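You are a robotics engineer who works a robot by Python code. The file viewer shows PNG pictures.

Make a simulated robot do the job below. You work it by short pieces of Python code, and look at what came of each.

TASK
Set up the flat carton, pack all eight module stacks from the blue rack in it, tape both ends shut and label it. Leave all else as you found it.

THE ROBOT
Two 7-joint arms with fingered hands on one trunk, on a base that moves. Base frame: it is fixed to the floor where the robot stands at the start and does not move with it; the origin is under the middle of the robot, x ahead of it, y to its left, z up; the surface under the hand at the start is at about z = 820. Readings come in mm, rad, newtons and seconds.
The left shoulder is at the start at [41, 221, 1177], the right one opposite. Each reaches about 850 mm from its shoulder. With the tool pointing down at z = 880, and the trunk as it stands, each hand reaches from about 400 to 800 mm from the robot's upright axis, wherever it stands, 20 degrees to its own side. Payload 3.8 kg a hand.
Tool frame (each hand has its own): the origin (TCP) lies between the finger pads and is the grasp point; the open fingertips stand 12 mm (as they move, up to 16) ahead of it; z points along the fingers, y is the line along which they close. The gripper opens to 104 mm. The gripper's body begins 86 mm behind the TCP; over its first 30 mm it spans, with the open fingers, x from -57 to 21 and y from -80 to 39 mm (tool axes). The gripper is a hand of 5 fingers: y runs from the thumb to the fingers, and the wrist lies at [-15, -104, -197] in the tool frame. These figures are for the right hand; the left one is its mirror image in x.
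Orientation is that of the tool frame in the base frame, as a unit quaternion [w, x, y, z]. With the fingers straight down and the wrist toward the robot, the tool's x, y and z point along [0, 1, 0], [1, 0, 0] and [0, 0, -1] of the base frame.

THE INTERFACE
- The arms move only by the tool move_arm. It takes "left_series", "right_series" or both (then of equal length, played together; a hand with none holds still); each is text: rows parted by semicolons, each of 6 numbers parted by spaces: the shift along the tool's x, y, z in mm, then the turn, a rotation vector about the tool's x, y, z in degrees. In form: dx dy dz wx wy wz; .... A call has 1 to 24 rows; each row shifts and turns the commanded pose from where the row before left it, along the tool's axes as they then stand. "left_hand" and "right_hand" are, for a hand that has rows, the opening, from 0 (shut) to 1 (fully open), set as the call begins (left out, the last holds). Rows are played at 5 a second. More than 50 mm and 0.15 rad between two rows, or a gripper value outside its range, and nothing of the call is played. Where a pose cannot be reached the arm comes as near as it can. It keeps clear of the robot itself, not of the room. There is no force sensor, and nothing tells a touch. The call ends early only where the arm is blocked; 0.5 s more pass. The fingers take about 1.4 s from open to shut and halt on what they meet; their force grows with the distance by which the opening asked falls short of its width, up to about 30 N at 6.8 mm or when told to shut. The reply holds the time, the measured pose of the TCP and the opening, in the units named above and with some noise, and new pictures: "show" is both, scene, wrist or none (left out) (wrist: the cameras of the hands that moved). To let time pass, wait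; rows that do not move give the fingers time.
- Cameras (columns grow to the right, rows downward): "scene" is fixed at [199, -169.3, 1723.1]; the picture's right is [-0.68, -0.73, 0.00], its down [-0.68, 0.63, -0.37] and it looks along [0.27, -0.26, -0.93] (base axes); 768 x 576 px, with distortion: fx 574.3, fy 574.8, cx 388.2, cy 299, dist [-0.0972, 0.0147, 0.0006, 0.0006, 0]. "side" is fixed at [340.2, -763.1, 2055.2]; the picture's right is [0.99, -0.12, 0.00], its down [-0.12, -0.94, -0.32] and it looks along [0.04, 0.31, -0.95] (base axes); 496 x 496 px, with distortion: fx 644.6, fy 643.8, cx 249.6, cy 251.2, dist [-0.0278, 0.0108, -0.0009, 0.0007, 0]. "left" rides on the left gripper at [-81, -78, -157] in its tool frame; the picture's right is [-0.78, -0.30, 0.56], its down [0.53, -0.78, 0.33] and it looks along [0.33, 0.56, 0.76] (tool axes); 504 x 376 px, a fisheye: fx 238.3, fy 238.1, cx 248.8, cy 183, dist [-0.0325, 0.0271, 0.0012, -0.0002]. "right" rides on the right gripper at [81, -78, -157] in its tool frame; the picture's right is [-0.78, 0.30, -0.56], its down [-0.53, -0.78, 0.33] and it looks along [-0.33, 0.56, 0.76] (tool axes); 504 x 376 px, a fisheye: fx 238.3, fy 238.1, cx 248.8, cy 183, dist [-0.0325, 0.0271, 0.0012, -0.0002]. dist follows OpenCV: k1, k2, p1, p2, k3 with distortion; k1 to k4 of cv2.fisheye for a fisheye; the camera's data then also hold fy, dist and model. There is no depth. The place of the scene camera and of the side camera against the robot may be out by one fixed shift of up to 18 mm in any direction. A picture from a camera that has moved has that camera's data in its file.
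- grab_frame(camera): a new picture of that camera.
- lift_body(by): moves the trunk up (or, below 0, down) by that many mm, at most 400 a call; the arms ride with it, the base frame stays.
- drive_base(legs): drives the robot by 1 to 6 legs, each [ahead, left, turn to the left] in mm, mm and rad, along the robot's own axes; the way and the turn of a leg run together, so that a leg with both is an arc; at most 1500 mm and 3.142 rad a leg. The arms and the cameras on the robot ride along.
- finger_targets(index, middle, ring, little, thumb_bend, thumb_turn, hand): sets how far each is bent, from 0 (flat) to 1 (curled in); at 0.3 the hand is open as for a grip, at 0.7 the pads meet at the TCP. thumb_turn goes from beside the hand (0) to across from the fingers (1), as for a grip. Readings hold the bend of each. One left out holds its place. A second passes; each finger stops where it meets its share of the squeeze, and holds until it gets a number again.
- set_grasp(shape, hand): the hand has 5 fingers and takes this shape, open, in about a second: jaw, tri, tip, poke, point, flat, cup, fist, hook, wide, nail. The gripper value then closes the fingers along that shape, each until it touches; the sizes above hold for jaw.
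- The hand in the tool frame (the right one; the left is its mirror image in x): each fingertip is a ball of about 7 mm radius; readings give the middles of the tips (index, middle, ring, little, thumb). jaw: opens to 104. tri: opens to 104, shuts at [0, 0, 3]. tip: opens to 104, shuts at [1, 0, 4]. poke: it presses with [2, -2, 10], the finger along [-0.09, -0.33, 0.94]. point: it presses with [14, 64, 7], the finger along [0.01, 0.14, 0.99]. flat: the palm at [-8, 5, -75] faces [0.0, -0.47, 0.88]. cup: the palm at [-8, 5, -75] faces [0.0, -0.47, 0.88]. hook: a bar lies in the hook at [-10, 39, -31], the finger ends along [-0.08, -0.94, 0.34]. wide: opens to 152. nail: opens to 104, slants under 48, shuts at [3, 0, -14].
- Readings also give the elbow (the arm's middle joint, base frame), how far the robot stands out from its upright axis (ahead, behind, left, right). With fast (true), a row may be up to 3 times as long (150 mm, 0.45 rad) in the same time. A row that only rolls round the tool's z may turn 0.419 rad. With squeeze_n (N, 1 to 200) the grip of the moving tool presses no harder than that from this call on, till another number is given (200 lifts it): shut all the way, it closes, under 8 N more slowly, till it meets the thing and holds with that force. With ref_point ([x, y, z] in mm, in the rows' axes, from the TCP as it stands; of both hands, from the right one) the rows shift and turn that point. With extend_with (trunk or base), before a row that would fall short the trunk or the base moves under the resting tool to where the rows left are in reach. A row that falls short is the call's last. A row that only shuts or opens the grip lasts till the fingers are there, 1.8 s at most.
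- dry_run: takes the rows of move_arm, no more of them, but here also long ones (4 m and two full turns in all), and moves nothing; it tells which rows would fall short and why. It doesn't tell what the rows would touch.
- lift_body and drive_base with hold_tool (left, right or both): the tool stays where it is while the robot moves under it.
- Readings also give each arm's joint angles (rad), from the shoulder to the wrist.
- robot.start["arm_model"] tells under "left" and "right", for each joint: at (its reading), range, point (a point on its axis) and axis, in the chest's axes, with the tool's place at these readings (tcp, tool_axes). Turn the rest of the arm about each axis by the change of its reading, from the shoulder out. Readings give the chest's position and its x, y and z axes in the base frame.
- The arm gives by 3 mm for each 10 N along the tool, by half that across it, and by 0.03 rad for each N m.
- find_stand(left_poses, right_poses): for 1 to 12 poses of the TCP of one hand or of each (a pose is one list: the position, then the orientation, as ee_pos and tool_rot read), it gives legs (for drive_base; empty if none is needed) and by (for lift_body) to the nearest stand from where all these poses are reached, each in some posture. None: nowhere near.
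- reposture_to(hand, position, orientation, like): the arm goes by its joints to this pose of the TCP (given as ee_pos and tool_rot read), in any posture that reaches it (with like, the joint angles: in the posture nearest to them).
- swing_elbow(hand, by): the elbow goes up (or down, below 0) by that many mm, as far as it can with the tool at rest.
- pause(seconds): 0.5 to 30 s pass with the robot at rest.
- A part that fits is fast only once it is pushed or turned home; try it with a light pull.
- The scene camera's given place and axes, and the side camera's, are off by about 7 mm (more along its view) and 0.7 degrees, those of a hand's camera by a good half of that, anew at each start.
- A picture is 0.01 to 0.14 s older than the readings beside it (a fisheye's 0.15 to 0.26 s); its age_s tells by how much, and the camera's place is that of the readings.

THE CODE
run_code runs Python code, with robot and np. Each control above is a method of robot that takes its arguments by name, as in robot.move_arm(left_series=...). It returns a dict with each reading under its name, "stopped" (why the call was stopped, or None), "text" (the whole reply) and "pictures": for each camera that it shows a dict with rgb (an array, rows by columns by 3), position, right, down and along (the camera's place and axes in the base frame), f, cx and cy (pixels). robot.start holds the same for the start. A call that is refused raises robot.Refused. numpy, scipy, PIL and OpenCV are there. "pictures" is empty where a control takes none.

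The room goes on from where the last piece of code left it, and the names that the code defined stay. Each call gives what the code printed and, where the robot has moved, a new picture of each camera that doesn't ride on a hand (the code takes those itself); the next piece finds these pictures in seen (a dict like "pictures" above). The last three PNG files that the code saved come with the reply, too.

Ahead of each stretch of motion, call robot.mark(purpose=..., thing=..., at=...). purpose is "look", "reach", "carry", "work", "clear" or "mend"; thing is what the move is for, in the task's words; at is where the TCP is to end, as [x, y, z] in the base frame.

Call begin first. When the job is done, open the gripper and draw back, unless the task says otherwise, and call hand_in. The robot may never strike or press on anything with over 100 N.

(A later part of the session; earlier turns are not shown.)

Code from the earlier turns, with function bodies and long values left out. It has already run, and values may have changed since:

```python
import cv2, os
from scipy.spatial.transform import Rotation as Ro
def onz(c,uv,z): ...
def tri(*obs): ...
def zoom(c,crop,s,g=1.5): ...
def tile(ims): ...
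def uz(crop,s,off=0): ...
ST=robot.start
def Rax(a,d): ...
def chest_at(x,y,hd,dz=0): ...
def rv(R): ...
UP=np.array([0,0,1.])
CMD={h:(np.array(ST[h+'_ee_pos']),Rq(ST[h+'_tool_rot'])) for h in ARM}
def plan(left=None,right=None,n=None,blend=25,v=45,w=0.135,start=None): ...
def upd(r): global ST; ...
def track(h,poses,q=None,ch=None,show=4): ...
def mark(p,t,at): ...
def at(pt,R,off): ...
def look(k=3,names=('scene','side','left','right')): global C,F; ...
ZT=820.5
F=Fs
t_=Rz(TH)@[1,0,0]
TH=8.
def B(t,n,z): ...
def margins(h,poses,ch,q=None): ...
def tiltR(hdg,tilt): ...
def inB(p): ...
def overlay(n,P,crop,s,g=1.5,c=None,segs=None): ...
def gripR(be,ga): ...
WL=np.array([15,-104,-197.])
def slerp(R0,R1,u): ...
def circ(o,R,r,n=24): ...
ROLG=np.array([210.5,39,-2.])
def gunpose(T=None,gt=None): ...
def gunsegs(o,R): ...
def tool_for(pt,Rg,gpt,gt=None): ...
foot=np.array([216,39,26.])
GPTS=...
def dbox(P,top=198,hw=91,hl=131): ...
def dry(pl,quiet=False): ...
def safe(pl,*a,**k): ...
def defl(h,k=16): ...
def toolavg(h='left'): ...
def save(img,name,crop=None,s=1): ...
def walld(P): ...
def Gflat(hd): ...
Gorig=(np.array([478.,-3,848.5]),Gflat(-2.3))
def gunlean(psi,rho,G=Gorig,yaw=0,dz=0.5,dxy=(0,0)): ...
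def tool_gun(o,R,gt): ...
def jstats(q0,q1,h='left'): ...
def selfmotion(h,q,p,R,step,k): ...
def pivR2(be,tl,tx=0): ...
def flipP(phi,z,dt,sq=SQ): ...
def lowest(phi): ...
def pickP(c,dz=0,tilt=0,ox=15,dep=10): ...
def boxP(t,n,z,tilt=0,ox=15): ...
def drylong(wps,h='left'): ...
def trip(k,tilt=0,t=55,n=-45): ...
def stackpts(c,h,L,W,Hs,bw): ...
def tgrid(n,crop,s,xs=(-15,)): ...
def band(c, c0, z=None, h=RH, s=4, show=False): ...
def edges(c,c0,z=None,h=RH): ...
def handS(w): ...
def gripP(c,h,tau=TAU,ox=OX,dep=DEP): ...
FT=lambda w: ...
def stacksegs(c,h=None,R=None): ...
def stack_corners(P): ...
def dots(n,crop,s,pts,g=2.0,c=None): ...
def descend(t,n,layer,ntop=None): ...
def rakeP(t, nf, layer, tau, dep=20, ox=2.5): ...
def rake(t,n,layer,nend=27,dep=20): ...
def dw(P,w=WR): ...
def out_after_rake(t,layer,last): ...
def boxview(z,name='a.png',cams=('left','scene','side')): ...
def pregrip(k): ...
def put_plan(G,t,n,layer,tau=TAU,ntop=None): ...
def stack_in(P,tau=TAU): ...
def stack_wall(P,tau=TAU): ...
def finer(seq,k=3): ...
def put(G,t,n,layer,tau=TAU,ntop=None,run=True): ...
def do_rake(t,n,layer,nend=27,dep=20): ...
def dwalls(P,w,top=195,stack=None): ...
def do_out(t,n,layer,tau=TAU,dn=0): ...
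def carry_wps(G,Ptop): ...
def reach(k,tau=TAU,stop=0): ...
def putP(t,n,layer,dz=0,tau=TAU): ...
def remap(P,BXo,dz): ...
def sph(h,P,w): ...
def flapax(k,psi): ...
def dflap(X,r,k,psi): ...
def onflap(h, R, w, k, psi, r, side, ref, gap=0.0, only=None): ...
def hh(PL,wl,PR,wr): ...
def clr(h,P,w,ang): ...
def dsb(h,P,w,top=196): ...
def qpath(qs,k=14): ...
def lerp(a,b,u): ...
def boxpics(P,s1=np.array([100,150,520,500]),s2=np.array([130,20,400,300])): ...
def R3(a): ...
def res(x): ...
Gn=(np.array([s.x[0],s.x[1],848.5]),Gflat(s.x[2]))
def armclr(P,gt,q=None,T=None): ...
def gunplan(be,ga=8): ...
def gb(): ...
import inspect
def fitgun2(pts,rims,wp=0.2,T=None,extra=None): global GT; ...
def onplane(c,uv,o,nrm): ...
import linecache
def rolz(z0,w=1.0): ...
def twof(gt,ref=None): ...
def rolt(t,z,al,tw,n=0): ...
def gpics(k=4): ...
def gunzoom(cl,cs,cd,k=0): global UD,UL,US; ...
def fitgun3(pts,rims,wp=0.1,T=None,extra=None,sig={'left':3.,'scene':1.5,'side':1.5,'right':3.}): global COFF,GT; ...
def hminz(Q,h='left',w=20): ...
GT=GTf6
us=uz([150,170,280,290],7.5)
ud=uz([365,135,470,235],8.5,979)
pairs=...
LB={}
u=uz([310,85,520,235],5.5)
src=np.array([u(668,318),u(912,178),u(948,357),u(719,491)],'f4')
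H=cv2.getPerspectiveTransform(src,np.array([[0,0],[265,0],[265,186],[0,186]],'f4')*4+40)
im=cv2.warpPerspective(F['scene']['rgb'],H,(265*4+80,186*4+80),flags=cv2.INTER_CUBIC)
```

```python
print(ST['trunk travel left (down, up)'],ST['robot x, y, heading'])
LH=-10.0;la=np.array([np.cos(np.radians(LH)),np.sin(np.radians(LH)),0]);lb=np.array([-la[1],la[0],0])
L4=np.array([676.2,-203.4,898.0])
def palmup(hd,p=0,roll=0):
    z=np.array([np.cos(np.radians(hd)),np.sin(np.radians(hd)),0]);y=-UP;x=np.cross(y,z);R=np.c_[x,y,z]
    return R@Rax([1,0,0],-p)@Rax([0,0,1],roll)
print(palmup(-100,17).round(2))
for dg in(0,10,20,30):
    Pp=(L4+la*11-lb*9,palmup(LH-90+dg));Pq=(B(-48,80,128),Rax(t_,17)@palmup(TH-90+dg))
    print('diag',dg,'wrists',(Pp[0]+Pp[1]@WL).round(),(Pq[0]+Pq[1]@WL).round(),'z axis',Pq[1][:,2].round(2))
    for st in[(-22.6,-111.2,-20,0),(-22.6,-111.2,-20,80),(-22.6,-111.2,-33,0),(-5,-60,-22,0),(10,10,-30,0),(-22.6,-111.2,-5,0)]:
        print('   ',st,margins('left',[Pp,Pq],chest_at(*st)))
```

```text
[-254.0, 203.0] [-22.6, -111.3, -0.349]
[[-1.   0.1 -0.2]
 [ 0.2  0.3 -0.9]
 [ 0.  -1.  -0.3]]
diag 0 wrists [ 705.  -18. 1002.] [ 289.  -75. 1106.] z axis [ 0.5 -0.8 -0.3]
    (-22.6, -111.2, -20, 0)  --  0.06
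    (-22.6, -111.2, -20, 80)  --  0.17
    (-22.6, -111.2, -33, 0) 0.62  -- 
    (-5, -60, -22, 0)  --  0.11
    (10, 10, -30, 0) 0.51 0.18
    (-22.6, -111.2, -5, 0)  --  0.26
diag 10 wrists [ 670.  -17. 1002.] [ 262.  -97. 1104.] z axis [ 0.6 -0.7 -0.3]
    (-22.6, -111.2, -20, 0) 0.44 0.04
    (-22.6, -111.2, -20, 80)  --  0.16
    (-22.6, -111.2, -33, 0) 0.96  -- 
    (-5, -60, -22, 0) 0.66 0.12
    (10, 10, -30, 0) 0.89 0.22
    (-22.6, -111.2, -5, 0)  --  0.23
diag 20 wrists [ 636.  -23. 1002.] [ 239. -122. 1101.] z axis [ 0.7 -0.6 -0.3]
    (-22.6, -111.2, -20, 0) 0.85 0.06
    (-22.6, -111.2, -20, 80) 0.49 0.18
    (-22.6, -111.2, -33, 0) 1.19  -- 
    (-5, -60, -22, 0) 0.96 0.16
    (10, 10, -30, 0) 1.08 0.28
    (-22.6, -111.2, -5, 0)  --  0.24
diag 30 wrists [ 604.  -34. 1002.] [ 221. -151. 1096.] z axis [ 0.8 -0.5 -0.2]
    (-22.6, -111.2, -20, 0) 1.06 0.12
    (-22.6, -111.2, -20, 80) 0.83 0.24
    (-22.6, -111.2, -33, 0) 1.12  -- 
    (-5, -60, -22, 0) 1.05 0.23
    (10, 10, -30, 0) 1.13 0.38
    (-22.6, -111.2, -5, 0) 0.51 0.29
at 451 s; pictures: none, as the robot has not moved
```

```python
print(foot)
def dstand(P):
    P=np.atleast_2d(P)-LB['sFL']*[1,1,0];a=P@la;b=P@lb;z=P[:,2]
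    return np.sqrt(np.maximum(0,np.maximum(-35-a,a-108))**2+np.maximum(0,np.maximum(b,-117-b))**2+np.maximum(0,z-900)**2).min()
def drack(P):
    P=np.atleast_2d(P);return np.sqrt(np.maximum(0,np.maximum(320-P[:,0],P[:,0]-735))**2+np.maximum(0,140-P[:,1])**2+np.maximum(0,P[:,2]-905)**2).min()
def hw_(P,w=20,h='left'):
    S=handS(w).copy()
    if h=='right': S[:,0]*=-1
    return P[0]+S[:,:3]@P[1].T,S[:,3]
gl=[gunlean(62,-48,dz=14),gunlean(50,-25,dz=0.5),gunlean(35,-8),gunlean(18,0),gunlean(4,0)]
gnow=gunpose(CMD['left'],GT)
Rm_=slerp(gnow[1],gl[0][1],0.5)
mid=tool_for([668,-85,ZT+50],Rm_,ROLG,GT)
Lw=[mid]+[tool_gun(*g,GT) for g in gl]
plL=plan(left=Lw,blend=15,v=40,w=0.135)['left'];print(len(plL),dry({'left':plL}));track('left',plL,show=3)
for P in plL:
    oo,RR=gunpose(P);G=oo+GPTS@RR.T;H,r=hw_(P)
    print(oo.round(),'rol',(oo+RR@ROLG).round(),'gun zmin %.0f wall %.0f box %.0f stand %.0f rack %.0f| hand zmin %.0f wall %.0f box %.0f rack %.0f'%(G[:,2].min()-ZT,walld(G),dbox(G,107,95,133),dstand(G),drack(G),(H[:,2]-r).min()-ZT,walld(H),dbox(H,107,95,133),drack(H)))
```

```text
[216.  39.  26.]
dry n=25: every row is in reach
25 True
   2 [1.11, 1.08, -0.87, 1.51, 1.5, -0.61, 1.47] e 0 m 1.00 [ 310.  265. 1108.]
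   5 [0.86, 1.06, -0.58, 1.52, 1.89, -0.65, 0.72] e 0 m 0.98 [ 294.  271. 1078.]
   8 [0.67, 0.86, -0.19, 1.4, 1.97, -1.03, 0.13] e 0 m 0.90 [ 287.  242. 1027.]
   11 [0.72, 0.74, -0.03, 1.19, 1.95, -1.44, -0.33] e 0 m 0.57 [ 298.  214. 1015.]
   14 [0.86, 0.76, -0.18, 1.02, 1.97, -1.7, -0.69] e 0 m 0.31 [ 318.  210. 1040.]
   17 [1.0, 0.85, -0.5, 1.07, 1.97, -1.75, -0.92] e 0 m 0.26 [ 327.  220. 1069.]
   20 [0.93, 1.05, -0.67, 1.47, 1.91, -1.54, -1.04] e 0 m 0.47 [ 301.  265. 1084.]
   23 [0.61, 1.33, -0.67, 1.92, 1.72, -1.01, -1.11] e 0 m 0.59 [ 246.  322. 1109.]
   24 [0.55, 1.37, -0.67, 1.97, 1.68, -0.9, -1.11] e 0 m 0.54 [ 239.  328. 1116.]
left worst margin 0.24 err 0 step 0.26
[ 744.  -82. 1087.] rol [ 657. -121.  895.] gun zmin 62 wall 87 box 86 stand 37 rack 231| hand zmin 209 wall 117 box 217 rack 199
[ 729.  -83. 1087.] rol [ 656. -111.  887.] gun zmin 55 wall 104 box 76 stand 47 rack 221| hand zmin 209 wall 128 box 211 rack 197
[ 714.  -84. 1086.] rol [ 657. -103.  881.] gun zmin 49 wall 122 box 67 stand 55 rack 213| hand zmin 209 wall 137 box 205 rack 197
[ 700.  -84. 1086.] rol [659. -96. 876.] gun zmin 44 wall 141 box 60 stand 61 rack 206| hand zmin 209 wall 147 box 199 rack 198
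[ 685.  -85. 1085.] rol [661. -91. 873.] gun zmin 40 wall 161 box 53 stand 66 rack 202| hand zmin 209 wall 158 box 193 rack 195
[ 670.  -86. 1085.] rol [664. -87. 871.] gun zmin 38 wall 176 box 45 stand 68 rack 199| hand zmin 210 wall 169 box 185 rack 189
[ 655.  -86. 1084.] rol [668. -84. 870.] gun zmin 38 wall 185 box 40 stand 70 rack 195| hand zmin 210 wall 181 box 176 rack 184
[ 643.  -75. 1076.] rol [675. -73. 865.] gun zmin 31 wall 182 box 45 stand 81 rack 174| hand zmin 205 wall 186 box 168 rack 172
[ 633.  -62. 1068.] rol [683. -62. 860.] gun zmin 26 wall 174 box 54 stand 92 rack 152| hand zmin 199 wall 191 box 160 rack 161
[ 622.  -50. 1059.] rol [691. -52. 856.] gun zmin 21 wall 167 box 71 stand 101 rack 132| hand zmin 194 wall 196 box 153 rack 151
[ 612.  -37. 1051.] rol [697. -44. 854.] gun zmin 18 wall 161 box 89 stand 110 rack 112| hand zmin 189 wall 201 box 148 rack 144
[ 601.  -24. 1042.] rol [702. -38. 853.] gun zmin 16 wall 155 box 103 stand 117 rack 95| hand zmin 184 wall 207 box 146 rack 138
[ 591.  -11. 1033.] rol [705. -33. 854.] gun zmin 14 wall 151 box 109 stand 123 rack 80| hand zmin 179 wall 215 box 147 rack 134
[ 581.   -1. 1024.] rol [707. -31. 854.] gun zmin 13 wall 148 box 109 stand 126 rack 69| hand zmin 174 wall 222 box 144 rack 131
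[ 575.   -0. 1015.] rol [709. -32. 852.] gun zmin 9 wall 145 box 106 stand 126 rack 64| hand zmin 169 wall 225 box 135 rack 134
[ 568.    0. 1007.] rol [709. -35. 849.] gun zmin 5 wall 143 box 97 stand 125 rack 61| hand zmin 162 wall 230 box 127 rack 137
[562.   1. 998.] rol [709. -39. 847.] gun zmin 1 wall 142 box 90 stand 124 rack 60| hand zmin 155 wall 236 box 119 rack 141
[552.   0. 988.] rol [708. -40. 848.] gun zmin -0 wall 143 box 82 stand 124 rack 60| hand zmin 147 wall 244 box 110 rack 139
[541.  -1. 978.] rol [707. -43. 849.] gun zmin -1 wall 145 box 77 stand 124 rack 62| hand zmin 139 wall 255 box 101 rack 136
[530.  -2. 967.] rol [704. -46. 851.] gun zmin 0 wall 147 box 75 stand 123 rack 65| hand zmin 130 wall 267 box 93 rack 133
[517.  -3. 948.] rol [703. -48. 851.] gun zmin -1 wall 150 box 75 stand 123 rack 66| hand zmin 114 wall 290 box 82 rack 128
[504.  -3. 928.] rol [699. -49. 851.] gun zmin -0 wall 155 box 77 stand 123 rack 68| hand zmin 96 wall 315 box 69 rack 125
[493.  -4. 904.] rol [695. -51. 852.] gun zmin 0 wall 161 box 80 stand 122 rack 68| hand zmin 72 wall 335 box 60 rack 121
[484.  -3. 876.] rol [692. -51. 851.] gun zmin 0 wall 168 box 80 stand 122 rack 68| hand zmin 45 wall 346 box 57 rack 112
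[480.  -3. 863.] rol [689. -50. 851.] gun zmin 1 wall 172 box 79 stand 122 rack 68| hand zmin 32 wall 351 box 59 rack 103
at 451 s; pictures: scene, side
```

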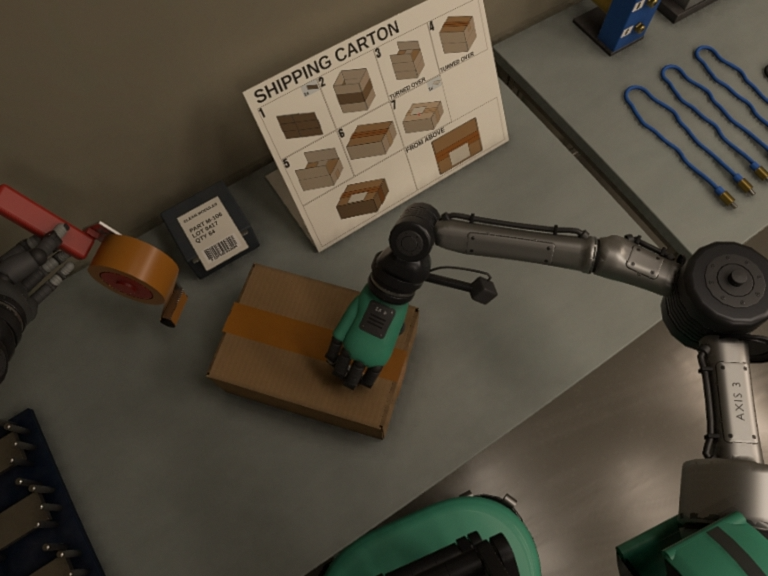

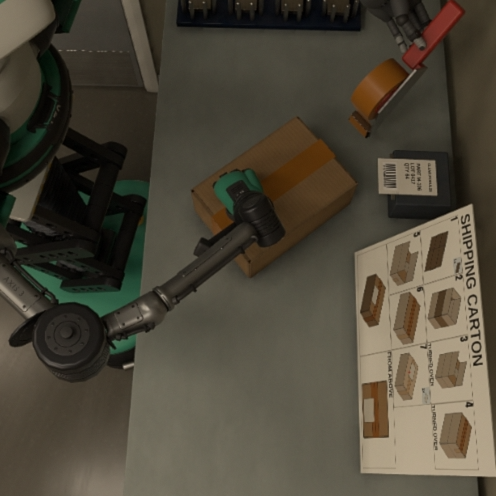

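```python
DG=12
Pq=(B(-48,80,128),Rax(t_,17)@palmup(TH-90+DG))
tipR=np.array([6,7+22,4.])  # index centre at opening 44
for hd in(0,20,40,60):
  for tl in(8,):
    Rr=tiltR(TH+hd,tl);out=[]
    for tt,nn in[(0,14),(20,14),(-40,45),(36,45)]:
        P=at(B(tt,nn,115),Rr,tipR);out.append(P)
    tp=np.array([[6,29,4],[-11,29,4],[-28,30,0],[0,-29,3]])@Rr.T
    print(hd,tl,'tips dz',(tp[:,2]-tp[0,2]).round(1),'clear',[round(hh(Pq,10,P,44)) for P in out[:2]],'margins',margins('right',out,chest_at(-22.6,-111.2,-20,90)))
```

```text
0 8 tips dz [0.  0.  3.8 9.1] clear [50, 50] margins 0.81 0.84 0.60 0.76
20 8 tips dz [0.  0.  3.8 9.1] clear [65, 70] margins 0.87 0.80 0.71 0.74
40 8 tips dz [0.  0.  3.8 9.1] clear [62, 77] margins 0.79 0.72 0.82 0.66
60 8 tips dz [0.  0.  3.8 9.1] clear [55, 72] margins 0.70 0.61 0.85 0.55
at 451 s; pictures: none, as the robot has not moved
```

```python
RLR=tiltR(TH+35,8)
pr,Rr=CMD['right']
plR=plan(right=[(pr+UP*30,Rr),(B(-50,-50,160),RLR)],blend=15,v=25,w=0.1)['right']
plL=plan(left=Lw,blend=15,v=40,w=0.143)['left'];print(len(plL),len(plR))
pl={'left':plL,'right':plR+[plR[-1]]*(len(plL)-len(plR))}
mark('carry','tape gun back to its place',Lw[-1][0])
safe(pl);defl('left')
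look(4)
S=gunsegs(*gunpose(toolavg()))+[(a,b) for a,b in gunsegs(*Gorig)[:12]]
cg1=(60,240,340,520);cg2=(190,0,440,170)
save(tile([overlay('scene',None,cg1,3.2,1.6,segs=S),overlay('side',None,cg2,3.9,1.6,segs=S)]),'a.png')
save(overlay('left',None,(0,0,504,376),2.5,2,segs=S),'c.png')
```

```text
24 11
left tcp [489.8   0.6 865.9] err [-0.5  0.4  0.3] rot [-0.3  0.1 -0.3] w 15.2 q [0.53, 1.37, -0.66, 1.98, 1.68, -0.9, -1.12]
right tcp [ 444.2 -318.1  978.6] err [ 0.8  0.6 -1.9] rot [0.1 0.2 0.2] w 44.6 q [1.9, 0.57, -1.83, 1.54, 2.07, -1.02, -0.66]
left give mm(t,n,z) [-0.4  0.  -2. ] deg about(t,n,z) [-0.3  0.1 -0.3]
at 457 s; pictures: scene, side, a.png, c.png
```

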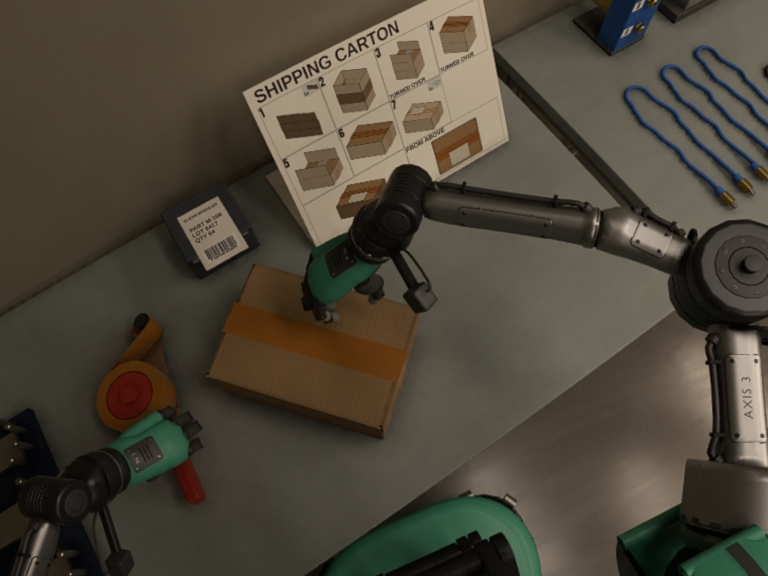

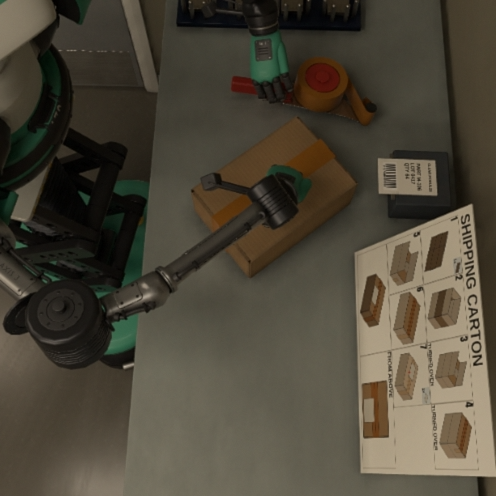

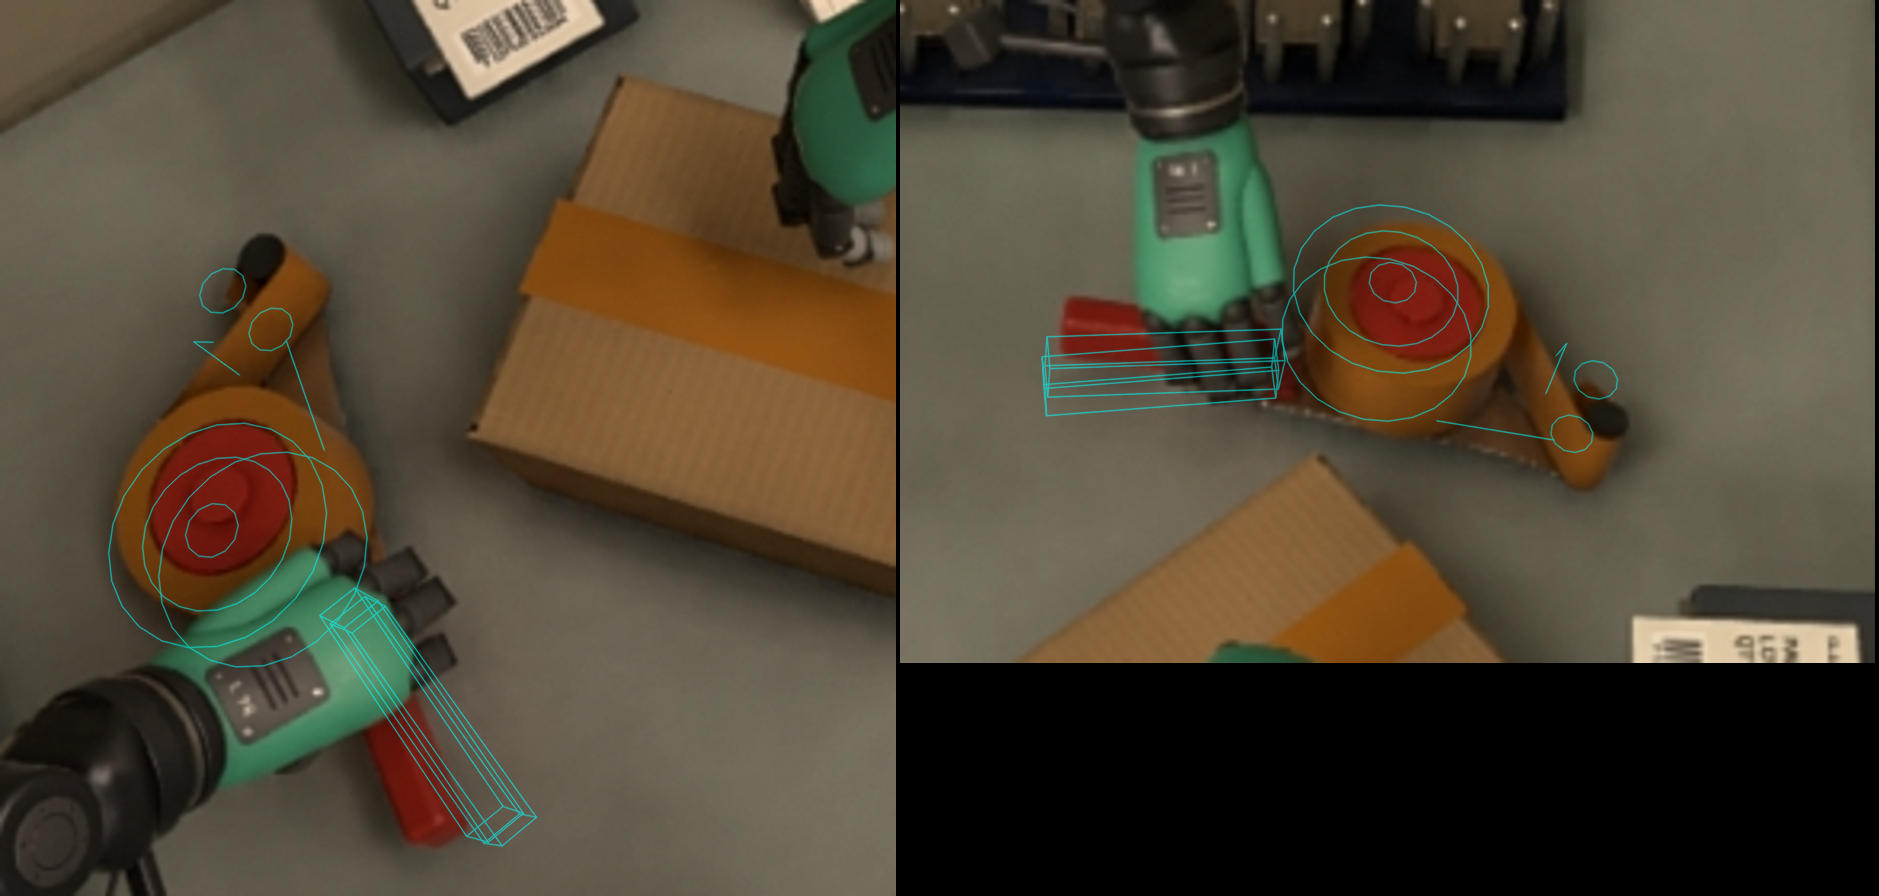

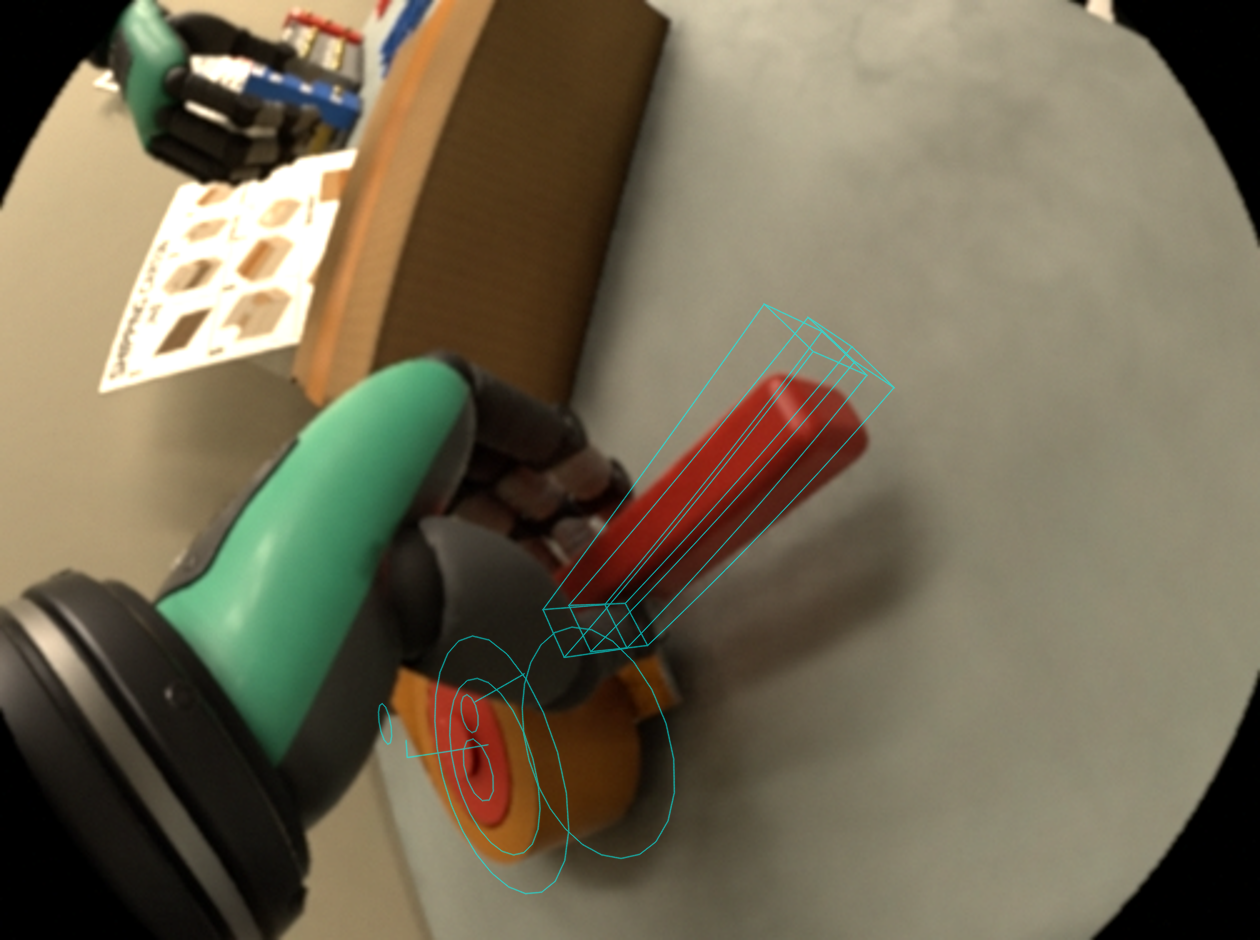

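```python
us=uz(cg1,3.2);ud=uz(cg2,3.9,900)
o,R=fitgun3([('scene',us,{'knob':(220,496),(210.5,39,-30.5):(261,258),'tail':(440,832)}),('side',ud,{'knob':(1415,296),(210.5,39,-30.5):(1606,418),'tail':(1064,325)}),('left',uz((0,0,504,376),2.5),{'tail':(822,410)})],[])
print(o.round(1),'heading',np.degrees(np.arctan2(R[1,0],R[0,0])).round(1),'gx',R[:,0].round(3).tolist(),'gz',R[:,2].round(3).tolist(),'zmin',(o+GPTS@R.T)[:,2].min()-ZT)
for g in[gunlean(0,0,dz=0,yaw=-1.5,dxy=(2,-3))]:
    P=tool_gun(*g,GT);print(P[0].round(1),(P[0]-CMD['left'][0]).round(1),np.degrees(rv(P[1]@CMD['left'][1].T)).round(1));H,r=hw_(P);print((H[:,2]-r).min()-ZT)
```

```text
resid [-1.5  1.   0.7 -0.6  0.7 -0.2  1.3  0.8 -0.7 -0.2 -0.6 -0.2 -0.1  0.1]
cam off {'left': [-0.4, 0.1, -0.1], 'scene': [0.2, -0.4, -0.2], 'side': [0.0, 0.4, 0.2]} left in tool [-0.5 -0.   0. ]
tips in gun [[-2.5, 16.9, 8.9], [14.2, 17.8, 3.0], [25.8, 17.9, -7.6], [35.8, 19.2, -23.9], [2.0, -12.3, 0.8]] twof [-9.4 -5.4  9. ]
rol [279.7  37.   29.3] ends [284.5  37.8  55.3] [274.7  36.1   2.8] alpha -81.0 gx [np.float64(0.74), np.float64(-0.66), np.float64(-0.12)] gz [np.float64(-0.18), np.float64(-0.03), np.float64(-0.98)] pinch [149. 206.  46.]
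[489.2   2.  866.8] heading -12.1 gx [0.971, -0.209, -0.117] gz [-0.143, -0.117, -0.983] zmin -5.454870986774495
[482.8  -1.9 844.2] [ -7.5  -2.  -21.4] [ 7.1 -7.8  7.5]
7.861020423190325
at 457 s; pictures: none, as the robot has not moved
```

```python
Pf=tool_gun(*gunlean(0.8,0,dz=0,yaw=-1.5,dxy=(2,-3)),GT);Pf=(Pf[0],slerp(CMD['left'][1],Pf[1],0.85))
H,r=hw_(Pf,47);print(Pf[0],(H[:,2]-r).min()-ZT)
mark('carry','tape gun back to its place',Pf[0])
safe(plan(left=[Pf],v=9,w=0.07));defl('left')
look(4)
S=[(a,b) for a,b in gunsegs(*Gorig)]
save(tile([overlay('scene',None,cg1,3.2,1.6,segs=S),overlay('side',None,cg2,3.9,1.6,segs=S)]),'a.png')
```

```text
[483.1  -1.9 847.3] 8.931259321330572
left tcp [483.7  -1.6 850.5] err [0.6 0.3 3.2] rot [-0.2 -0.3  0.3] w 15.3 q [0.51, 1.38, -0.71, 2.11, 1.29, -0.84, -0.76]
left give mm(t,n,z) [ 0.2 -0.9  1.5] deg about(t,n,z) [-0.4 -0.2  0.2]
at 458 s; pictures: scene, side, a.png
```

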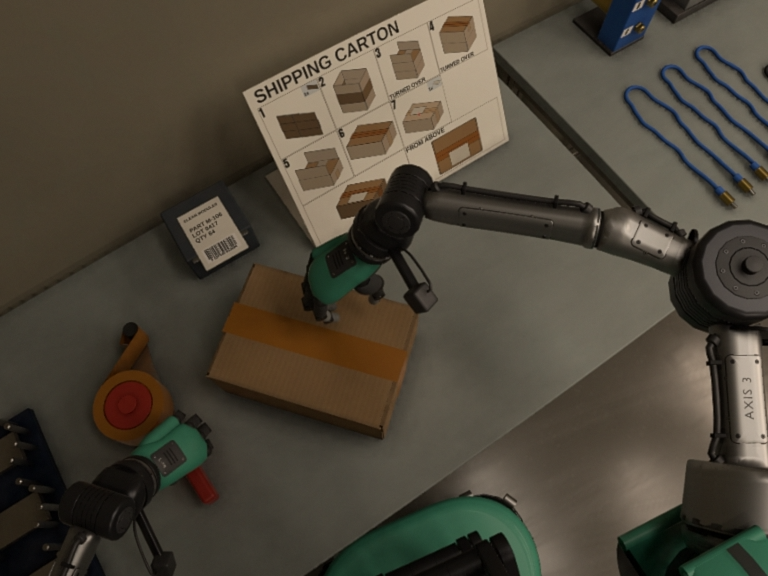

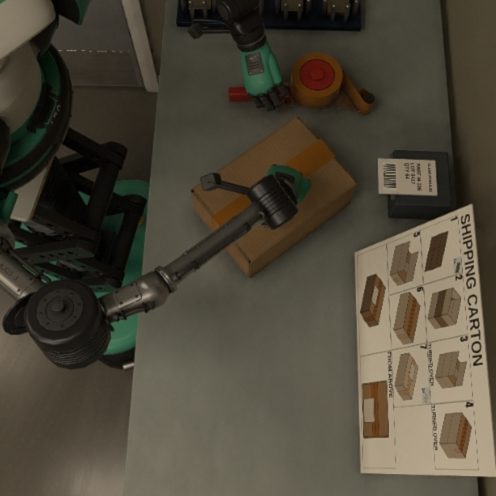

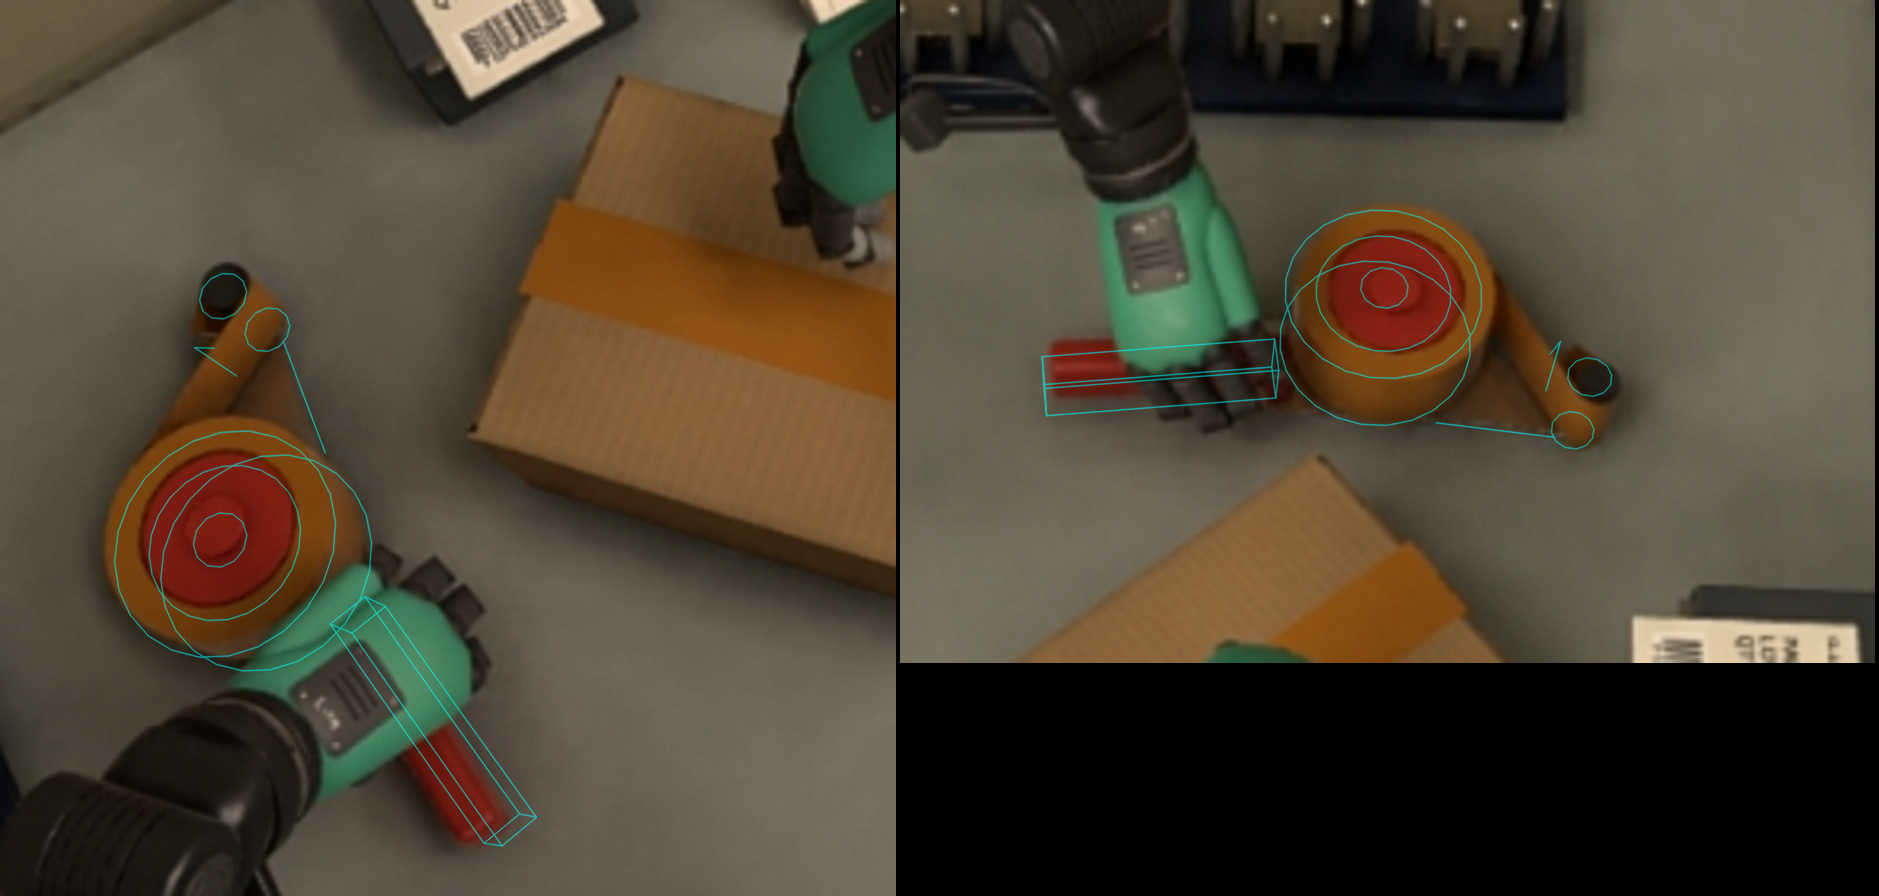

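```python
GUNW=Gorig[0]+[3,1,0]+GPTS@Gorig[1].T
def dgun(H,r): return (np.linalg.norm(H[:,None]-GUNW[None],axis=2).min(1)-r).min()
def dstand2(H,r):
    P=H-LB['sFL']*[1,1,0];a=P@la;b=P@lb;z=H[:,2]
    d1=np.sqrt(np.maximum(0,np.maximum(-a,a-108))**2+np.maximum(0,np.maximum(b,-117-b))**2+np.maximum(0,z-897)**2)
    d2=np.sqrt((a+6)**2+np.maximum(0,np.maximum(b+5,-108-b))**2+(z-892)**2)-5
    return (np.minimum(d1,d2)-r).min()
def dbx(H,r):
    b=np.array([inB(p) for p in H]);d=np.c_[abs(b[:,0]+2.3)-133,abs(b[:,1]-0.8)-93,b[:,2]-107]
    return (np.linalg.norm(np.maximum(d,0),axis=1)+np.minimum(d.max(1),0)-r).min()
def chk(pl,w,R_=None):
    for P in pl:
        H,r=hw_(P,w);print(P[0].round(),'tab %.0f box %.0f gun %.0f stand %.0f rack %.0f wall %.0f right %.0f'%((H[:,2]-r).min()-ZT,dbx(H,r),dgun(H,r),dstand2(H,r),drack(H)-40,walld(H)-20,hh(P,w,R_ or CMD['right'],44)))
DG=12;RLp=palmup(LH-90+DG);Gp=L4+la*11-lb*8
p,Rm=CMD['left'];Pup=(p+UP*68-Rm[:,2]*8,Rm)
rvv=rv(RLp@Rm.T);print(np.degrees(rvv),np.degrees(np.linalg.norm(rvv)))
ref=rv(tool_gun(*gl[0],GT)[1]@Rm.T);print('reverse of put-down',np.degrees(ref))
if rvv@ref<0: a=np.linalg.norm(rvv);rvv=rvv/a*(a-2*np.pi)
Rf=lambda s:Ro.from_rotvec(rvv*s).as_matrix()@Rm
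Ppre=(Gp-RLp[:,2]*34,RLp)
Lw=[(np.array([545,-45,965.]),Rf(0.3)),(np.array([620,-115,972.]),Rf(0.62)),(np.array([672,-165,945.]),Rf(0.9)),(Ppre[0]+UP*18,RLp),Ppre]
plL=plan(left=Lw,start={'left':Pup},blend=25,v=45,w=0.14)['left'];print(len(plL))
q=track('left',[Pup]+plL,show=3);chk(plL,35)
```

```text
[  18.  -102.6 -122. ] 160.4599711829853
reverse of put-down [-38.   59.3  28.2]
27
   2 [0.72, 1.29, -0.62, 2.07, 1.44, -1.16, -0.58] e 0 m 0.44 [ 257.  316. 1111.]
   5 [0.93, 1.11, -0.72, 1.83, 1.49, -1.36, -0.3] e 0 m 0.65 [ 294.  278. 1094.]
   8 [1.13, 1.0, -0.85, 1.57, 1.59, -1.44, -0.03] e 0 m 0.56 [ 323.  247. 1101.]
   11 [1.26, 0.88, -0.97, 1.3, 1.68, -1.47, 0.22] e 0 m 0.54 [ 346.  213. 1108.]
   14 [1.32, 0.76, -1.01, 1.04, 1.76, -1.48, 0.47] e 0 m 0.53 [ 361.  179. 1111.]
   17 [1.33, 0.65, -0.98, 0.82, 1.8, -1.48, 0.73] e 0 m 0.52 [ 369.  149. 1108.]
   20 [1.28, 0.58, -0.89, 0.72, 1.8, -1.44, 1.04] e 0 m 0.57 [ 369.  132. 1094.]
   23 [1.2, 0.54, -0.79, 0.72, 1.77, -1.36, 1.41] e 0 m 0.65 [ 364.  125. 1076.]
   26 [1.08, 0.51, -0.69, 0.78, 1.72, -1.23, 1.79] e 0 m 0.74 [ 353.  122. 1047.]
   27 [1.06, 0.48, -0.66, 0.74, 1.7, -1.22, 1.78] e 0 m 0.70 [ 351.  116. 1042.]
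left worst margin 0.33 err 0 step 0.15
[485.  -6. 926.] tab 89 box 56 gun 60 stand 235 rack 84 wall 331 right 202
[494. -12. 931.] tab 95 box 51 gun 59 stand 222 rack 90 wall 318 right 196
[502. -17. 937.] tab 101 box 48 gun 61 stand 211 rack 97 wall 302 right 192
[510. -23. 942.] tab 107 box 45 gun 62 stand 201 rack 104 wall 286 right 192
[519. -28. 948.] tab 112 box 42 gun 62 stand 193 rack 111 wall 271 right 194
[527. -33. 953.] tab 116 box 42 gun 64 stand 186 rack 119 wall 256 right 196
[535. -39. 959.] tab 120 box 43 gun 68 stand 180 rack 128 wall 243 right 200
[544. -44. 964.] tab 122 box 45 gun 70 stand 175 rack 136 wall 231 right 204
[553. -52. 966.] tab 121 box 47 gun 69 stand 166 rack 146 wall 219 right 206
[562. -61. 967.] tab 119 box 51 gun 68 stand 156 rack 150 wall 209 right 208
[571. -69. 967.] tab 117 box 56 gun 69 stand 146 rack 153 wall 201 right 207
[580. -78. 968.] tab 115 box 60 gun 68 stand 136 rack 156 wall 194 right 205
[589. -86. 969.] tab 114 box 64 gun 68 stand 126 rack 154 wall 188 right 204
[598. -95. 970.] tab 112 box 68 gun 64 stand 117 rack 152 wall 177 right 203
[ 607. -103.  971.] tab 111 box 71 gun 58 stand 109 rack 151 wall 167 right 198
[ 616. -112.  972.] tab 109 box 75 gun 54 stand 102 rack 151 wall 158 right 193
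[ 624. -119.  970.] tab 103 box 77 gun 48 stand 94 rack 147 wall 146 right 189
[ 632. -126.  966.] tab 96 box 78 gun 43 stand 85 rack 140 wall 132 right 186
[ 639. -133.  962.] tab 89 box 79 gun 39 stand 76 rack 133 wall 119 right 185
[ 646. -140.  959.] tab 82 box 77 gun 38 stand 67 rack 129 wall 109 right 184
[ 653. -147.  955.] tab 77 box 76 gun 34 stand 58 rack 124 wall 102 right 185
[ 660. -154.  951.] tab 73 box 74 gun 33 stand 49 rack 121 wall 96 right 187
[ 667. -161.  947.] tab 69 box 72 gun 35 stand 39 rack 121 wall 92 right 190
[ 674. -167.  941.] tab 63 box 68 gun 35 stand 29 rack 120 wall 92 right 194
[ 679. -173.  930.] tab 54 box 63 gun 31 stand 17 rack 118 wall 95 right 199
[ 683. -178.  915.] tab 42 box 59 gun 21 stand 8 rack 116 wall 100 right 207
[ 684. -179.  898.] tab 26 box 58 gun 13 stand 15 rack 113 wall 101 right 214
at 458 s; pictures: none, as the robot has not moved
```

```python
mark('clear','tape gun',Pup[0])
pl={'left':[CMD['left'],(p+UP*4,Rm)]+plan(left=[Pup],start={'left':(p+UP*4,Rm)},v=28)['left']}
safe(pl,lh=0.45)
Ppre=(Gp-RLp[:,2]*29,RLp)
mark('reach','label',Gp)
r=upd(robot.set_grasp(shape='tip',hand='left'));print(r['stopped'],r['left_shape'],r['left_width'],r['left_bend']);print(np.round(r['left_fingertips'],1))
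look(3)
save(tile([overlay('scene',None,cg1,3.2,1.6,segs=S),overlay('side',None,cg2,3.9,1.6,segs=S)]),'a.png')
save(zoom(F['left'],(0,0,504,376),2.5,2),'b.png')
```

```text
left tcp [479.7  -2.4 923.4] err [-0.6  0.7  0.8] rot [0.1 0.1 0.3] w 48.5 q [0.61, 1.44, -0.61, 2.19, 1.43, -0.99, -0.73]
None tip 99.4 [0.3, 0.9, 0.92, 0.93, 0.33, 0.98]
[[ -1.   59.    2.7]
 [  9.6  -4.3 -41.9]
 [ 25.4  -7.9 -49.2]
 [ 37.3  -9.4 -57.3]
 [  0.1 -59.6   2.1]]
at 462 s; pictures: scene, side, a.png, b.png
```

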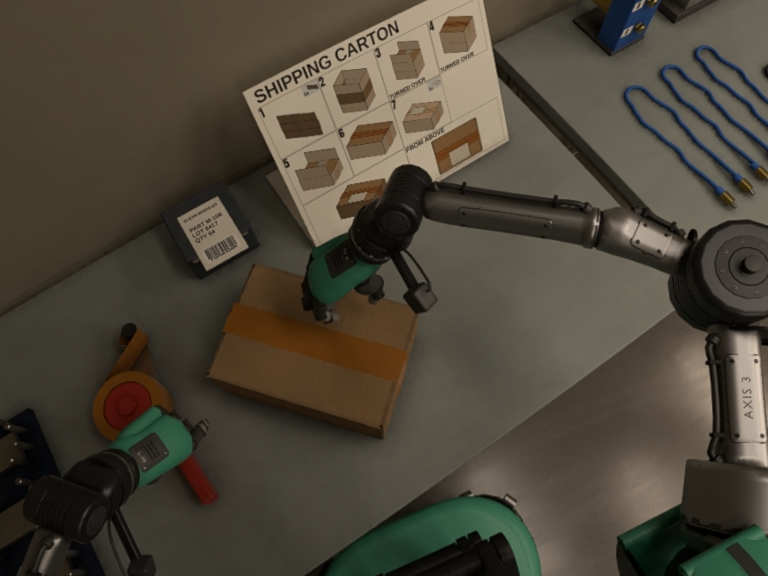

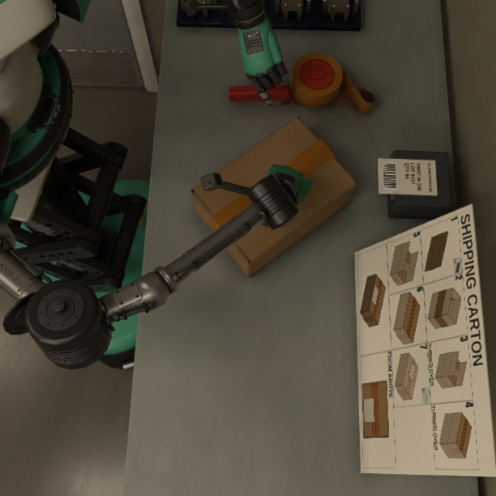

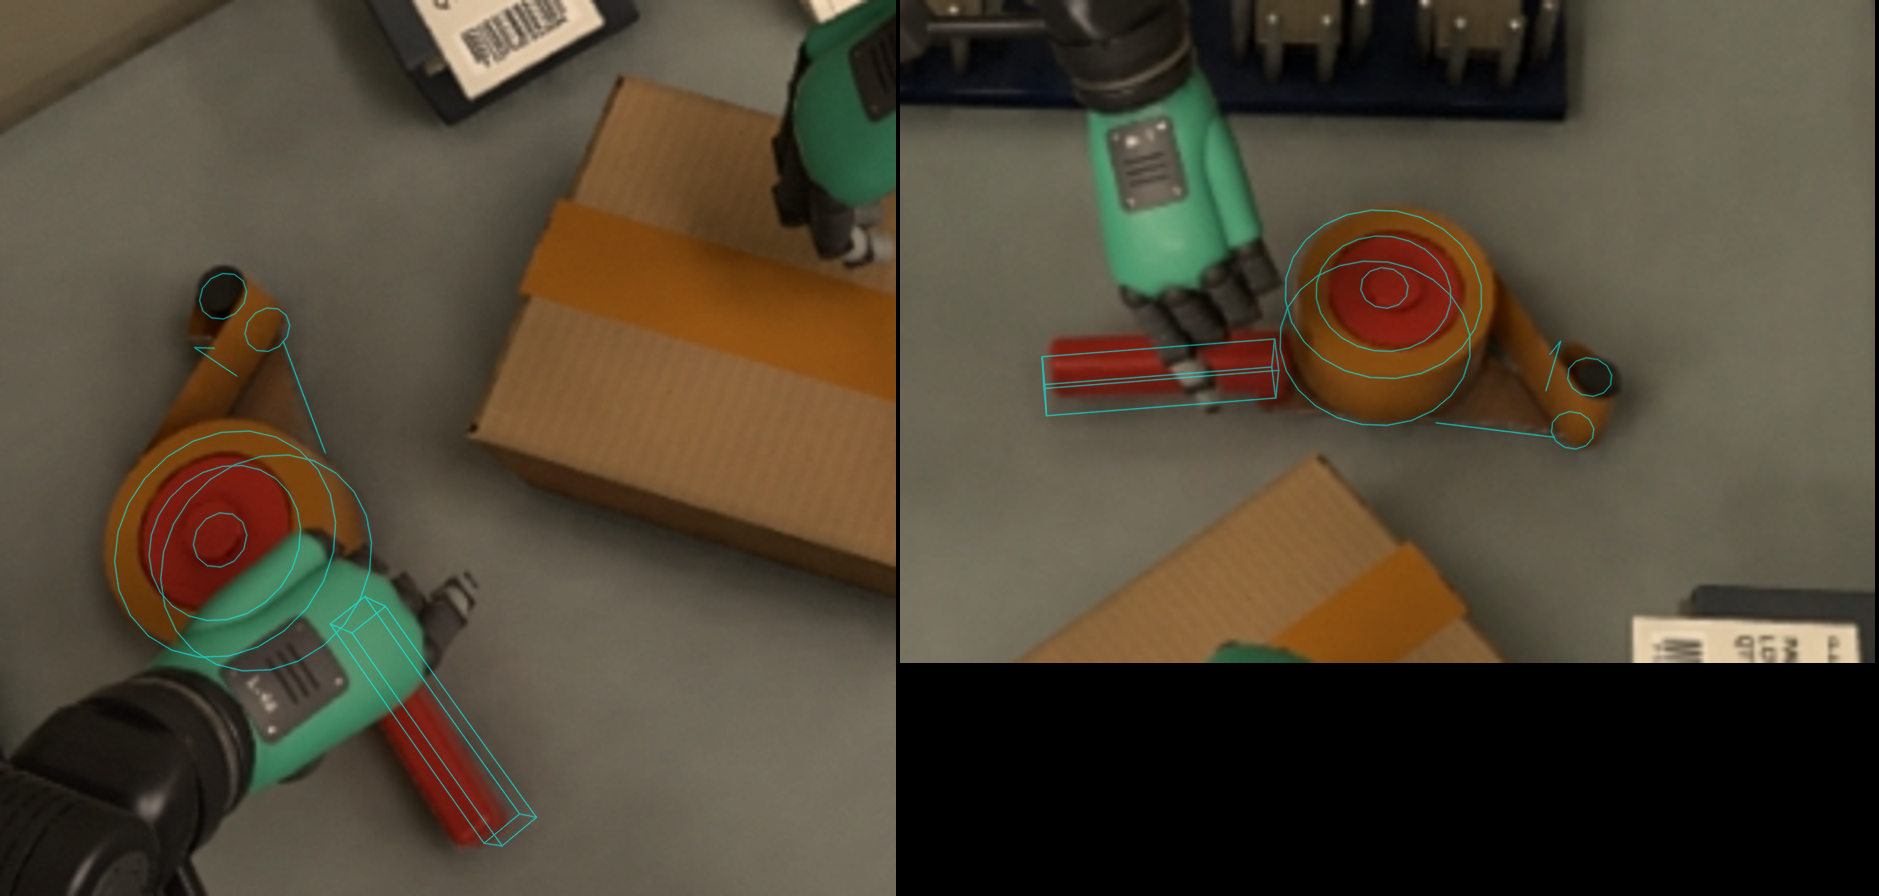

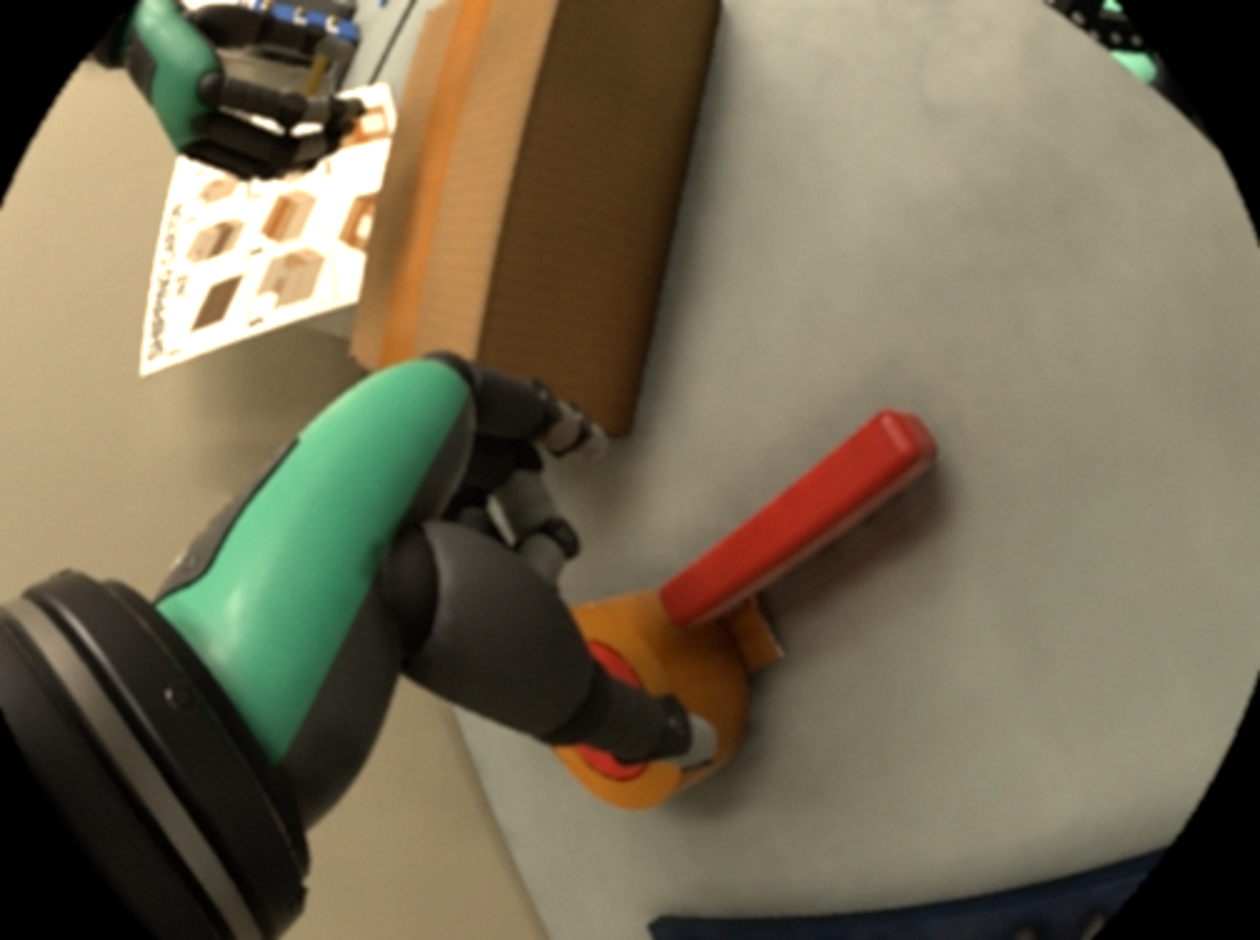

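```python
Lw=[(np.array([545,-45,965.]),Rf(0.3)),(np.array([620,-115,972.]),Rf(0.62)),(np.array([670,-168,945.]),Rf(0.9)),(Ppre[0]+UP*18-la*2,RLp),Ppre]
plL=plan(left=Lw,blend=25,v=45,w=0.149)['left'];print(len(plL))
if len(plL)>24: plL=plan(left=Lw,blend=25,v=45,w=0.14)['left']
r=safe({'left':plL},lh=0.27);print(np.round(ST['left_fingertips'],1),ST['left_width'])
look(8)
def tipsegs(h='left',idx=(0,4)):
    T=toolavg(h);tp=T[0]+np.array(ST[h+'_fingertips'])@T[1].T;S=[]
    for i in idx:
        S+=circ(tp[i],np.eye(3),7,16)+circ(tp[i],np.eye(3)[:,[0,2,1]],7,16)
    return S
LC=[L4,L4+la*114.6,L4+la*114.6-lb*77.4,L4-lb*77.4];SL=[(LC[i],LC[(i+1)%4]) for i in range(4)]
def labpics(S,cs=(140,190,290,330),cd=(345,105,465,225),cl=(130,110,400,330)):
    save(tile([overlay('scene',None,cs,6.2,2,segs=S),overlay('side',None,cd,7.3,2,segs=S)]),'a.png')
    save(overlay('left',None,cl,4.5,1.5,segs=S),'b.png')
labpics(tipsegs()+SL)
```

```text
25
left tcp [ 681.4 -184.3  896.1] err [-3.2 -0.1 -1.9] rot [ 0.  -0.1 -0.1] w 27.9 q [1.04, 0.46, -0.58, 0.75, 1.62, -1.24, 1.78]
[[  0.8  20.2   4. ]
 [  8.8  -4.5 -47.3]
 [ 25.   -7.6 -55.1]
 [ 36.8  -7.9 -62.4]
 [ -0.3 -22.1   3.4]] 27.9
at 468 s; pictures: scene, side, a.png, b.png
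```

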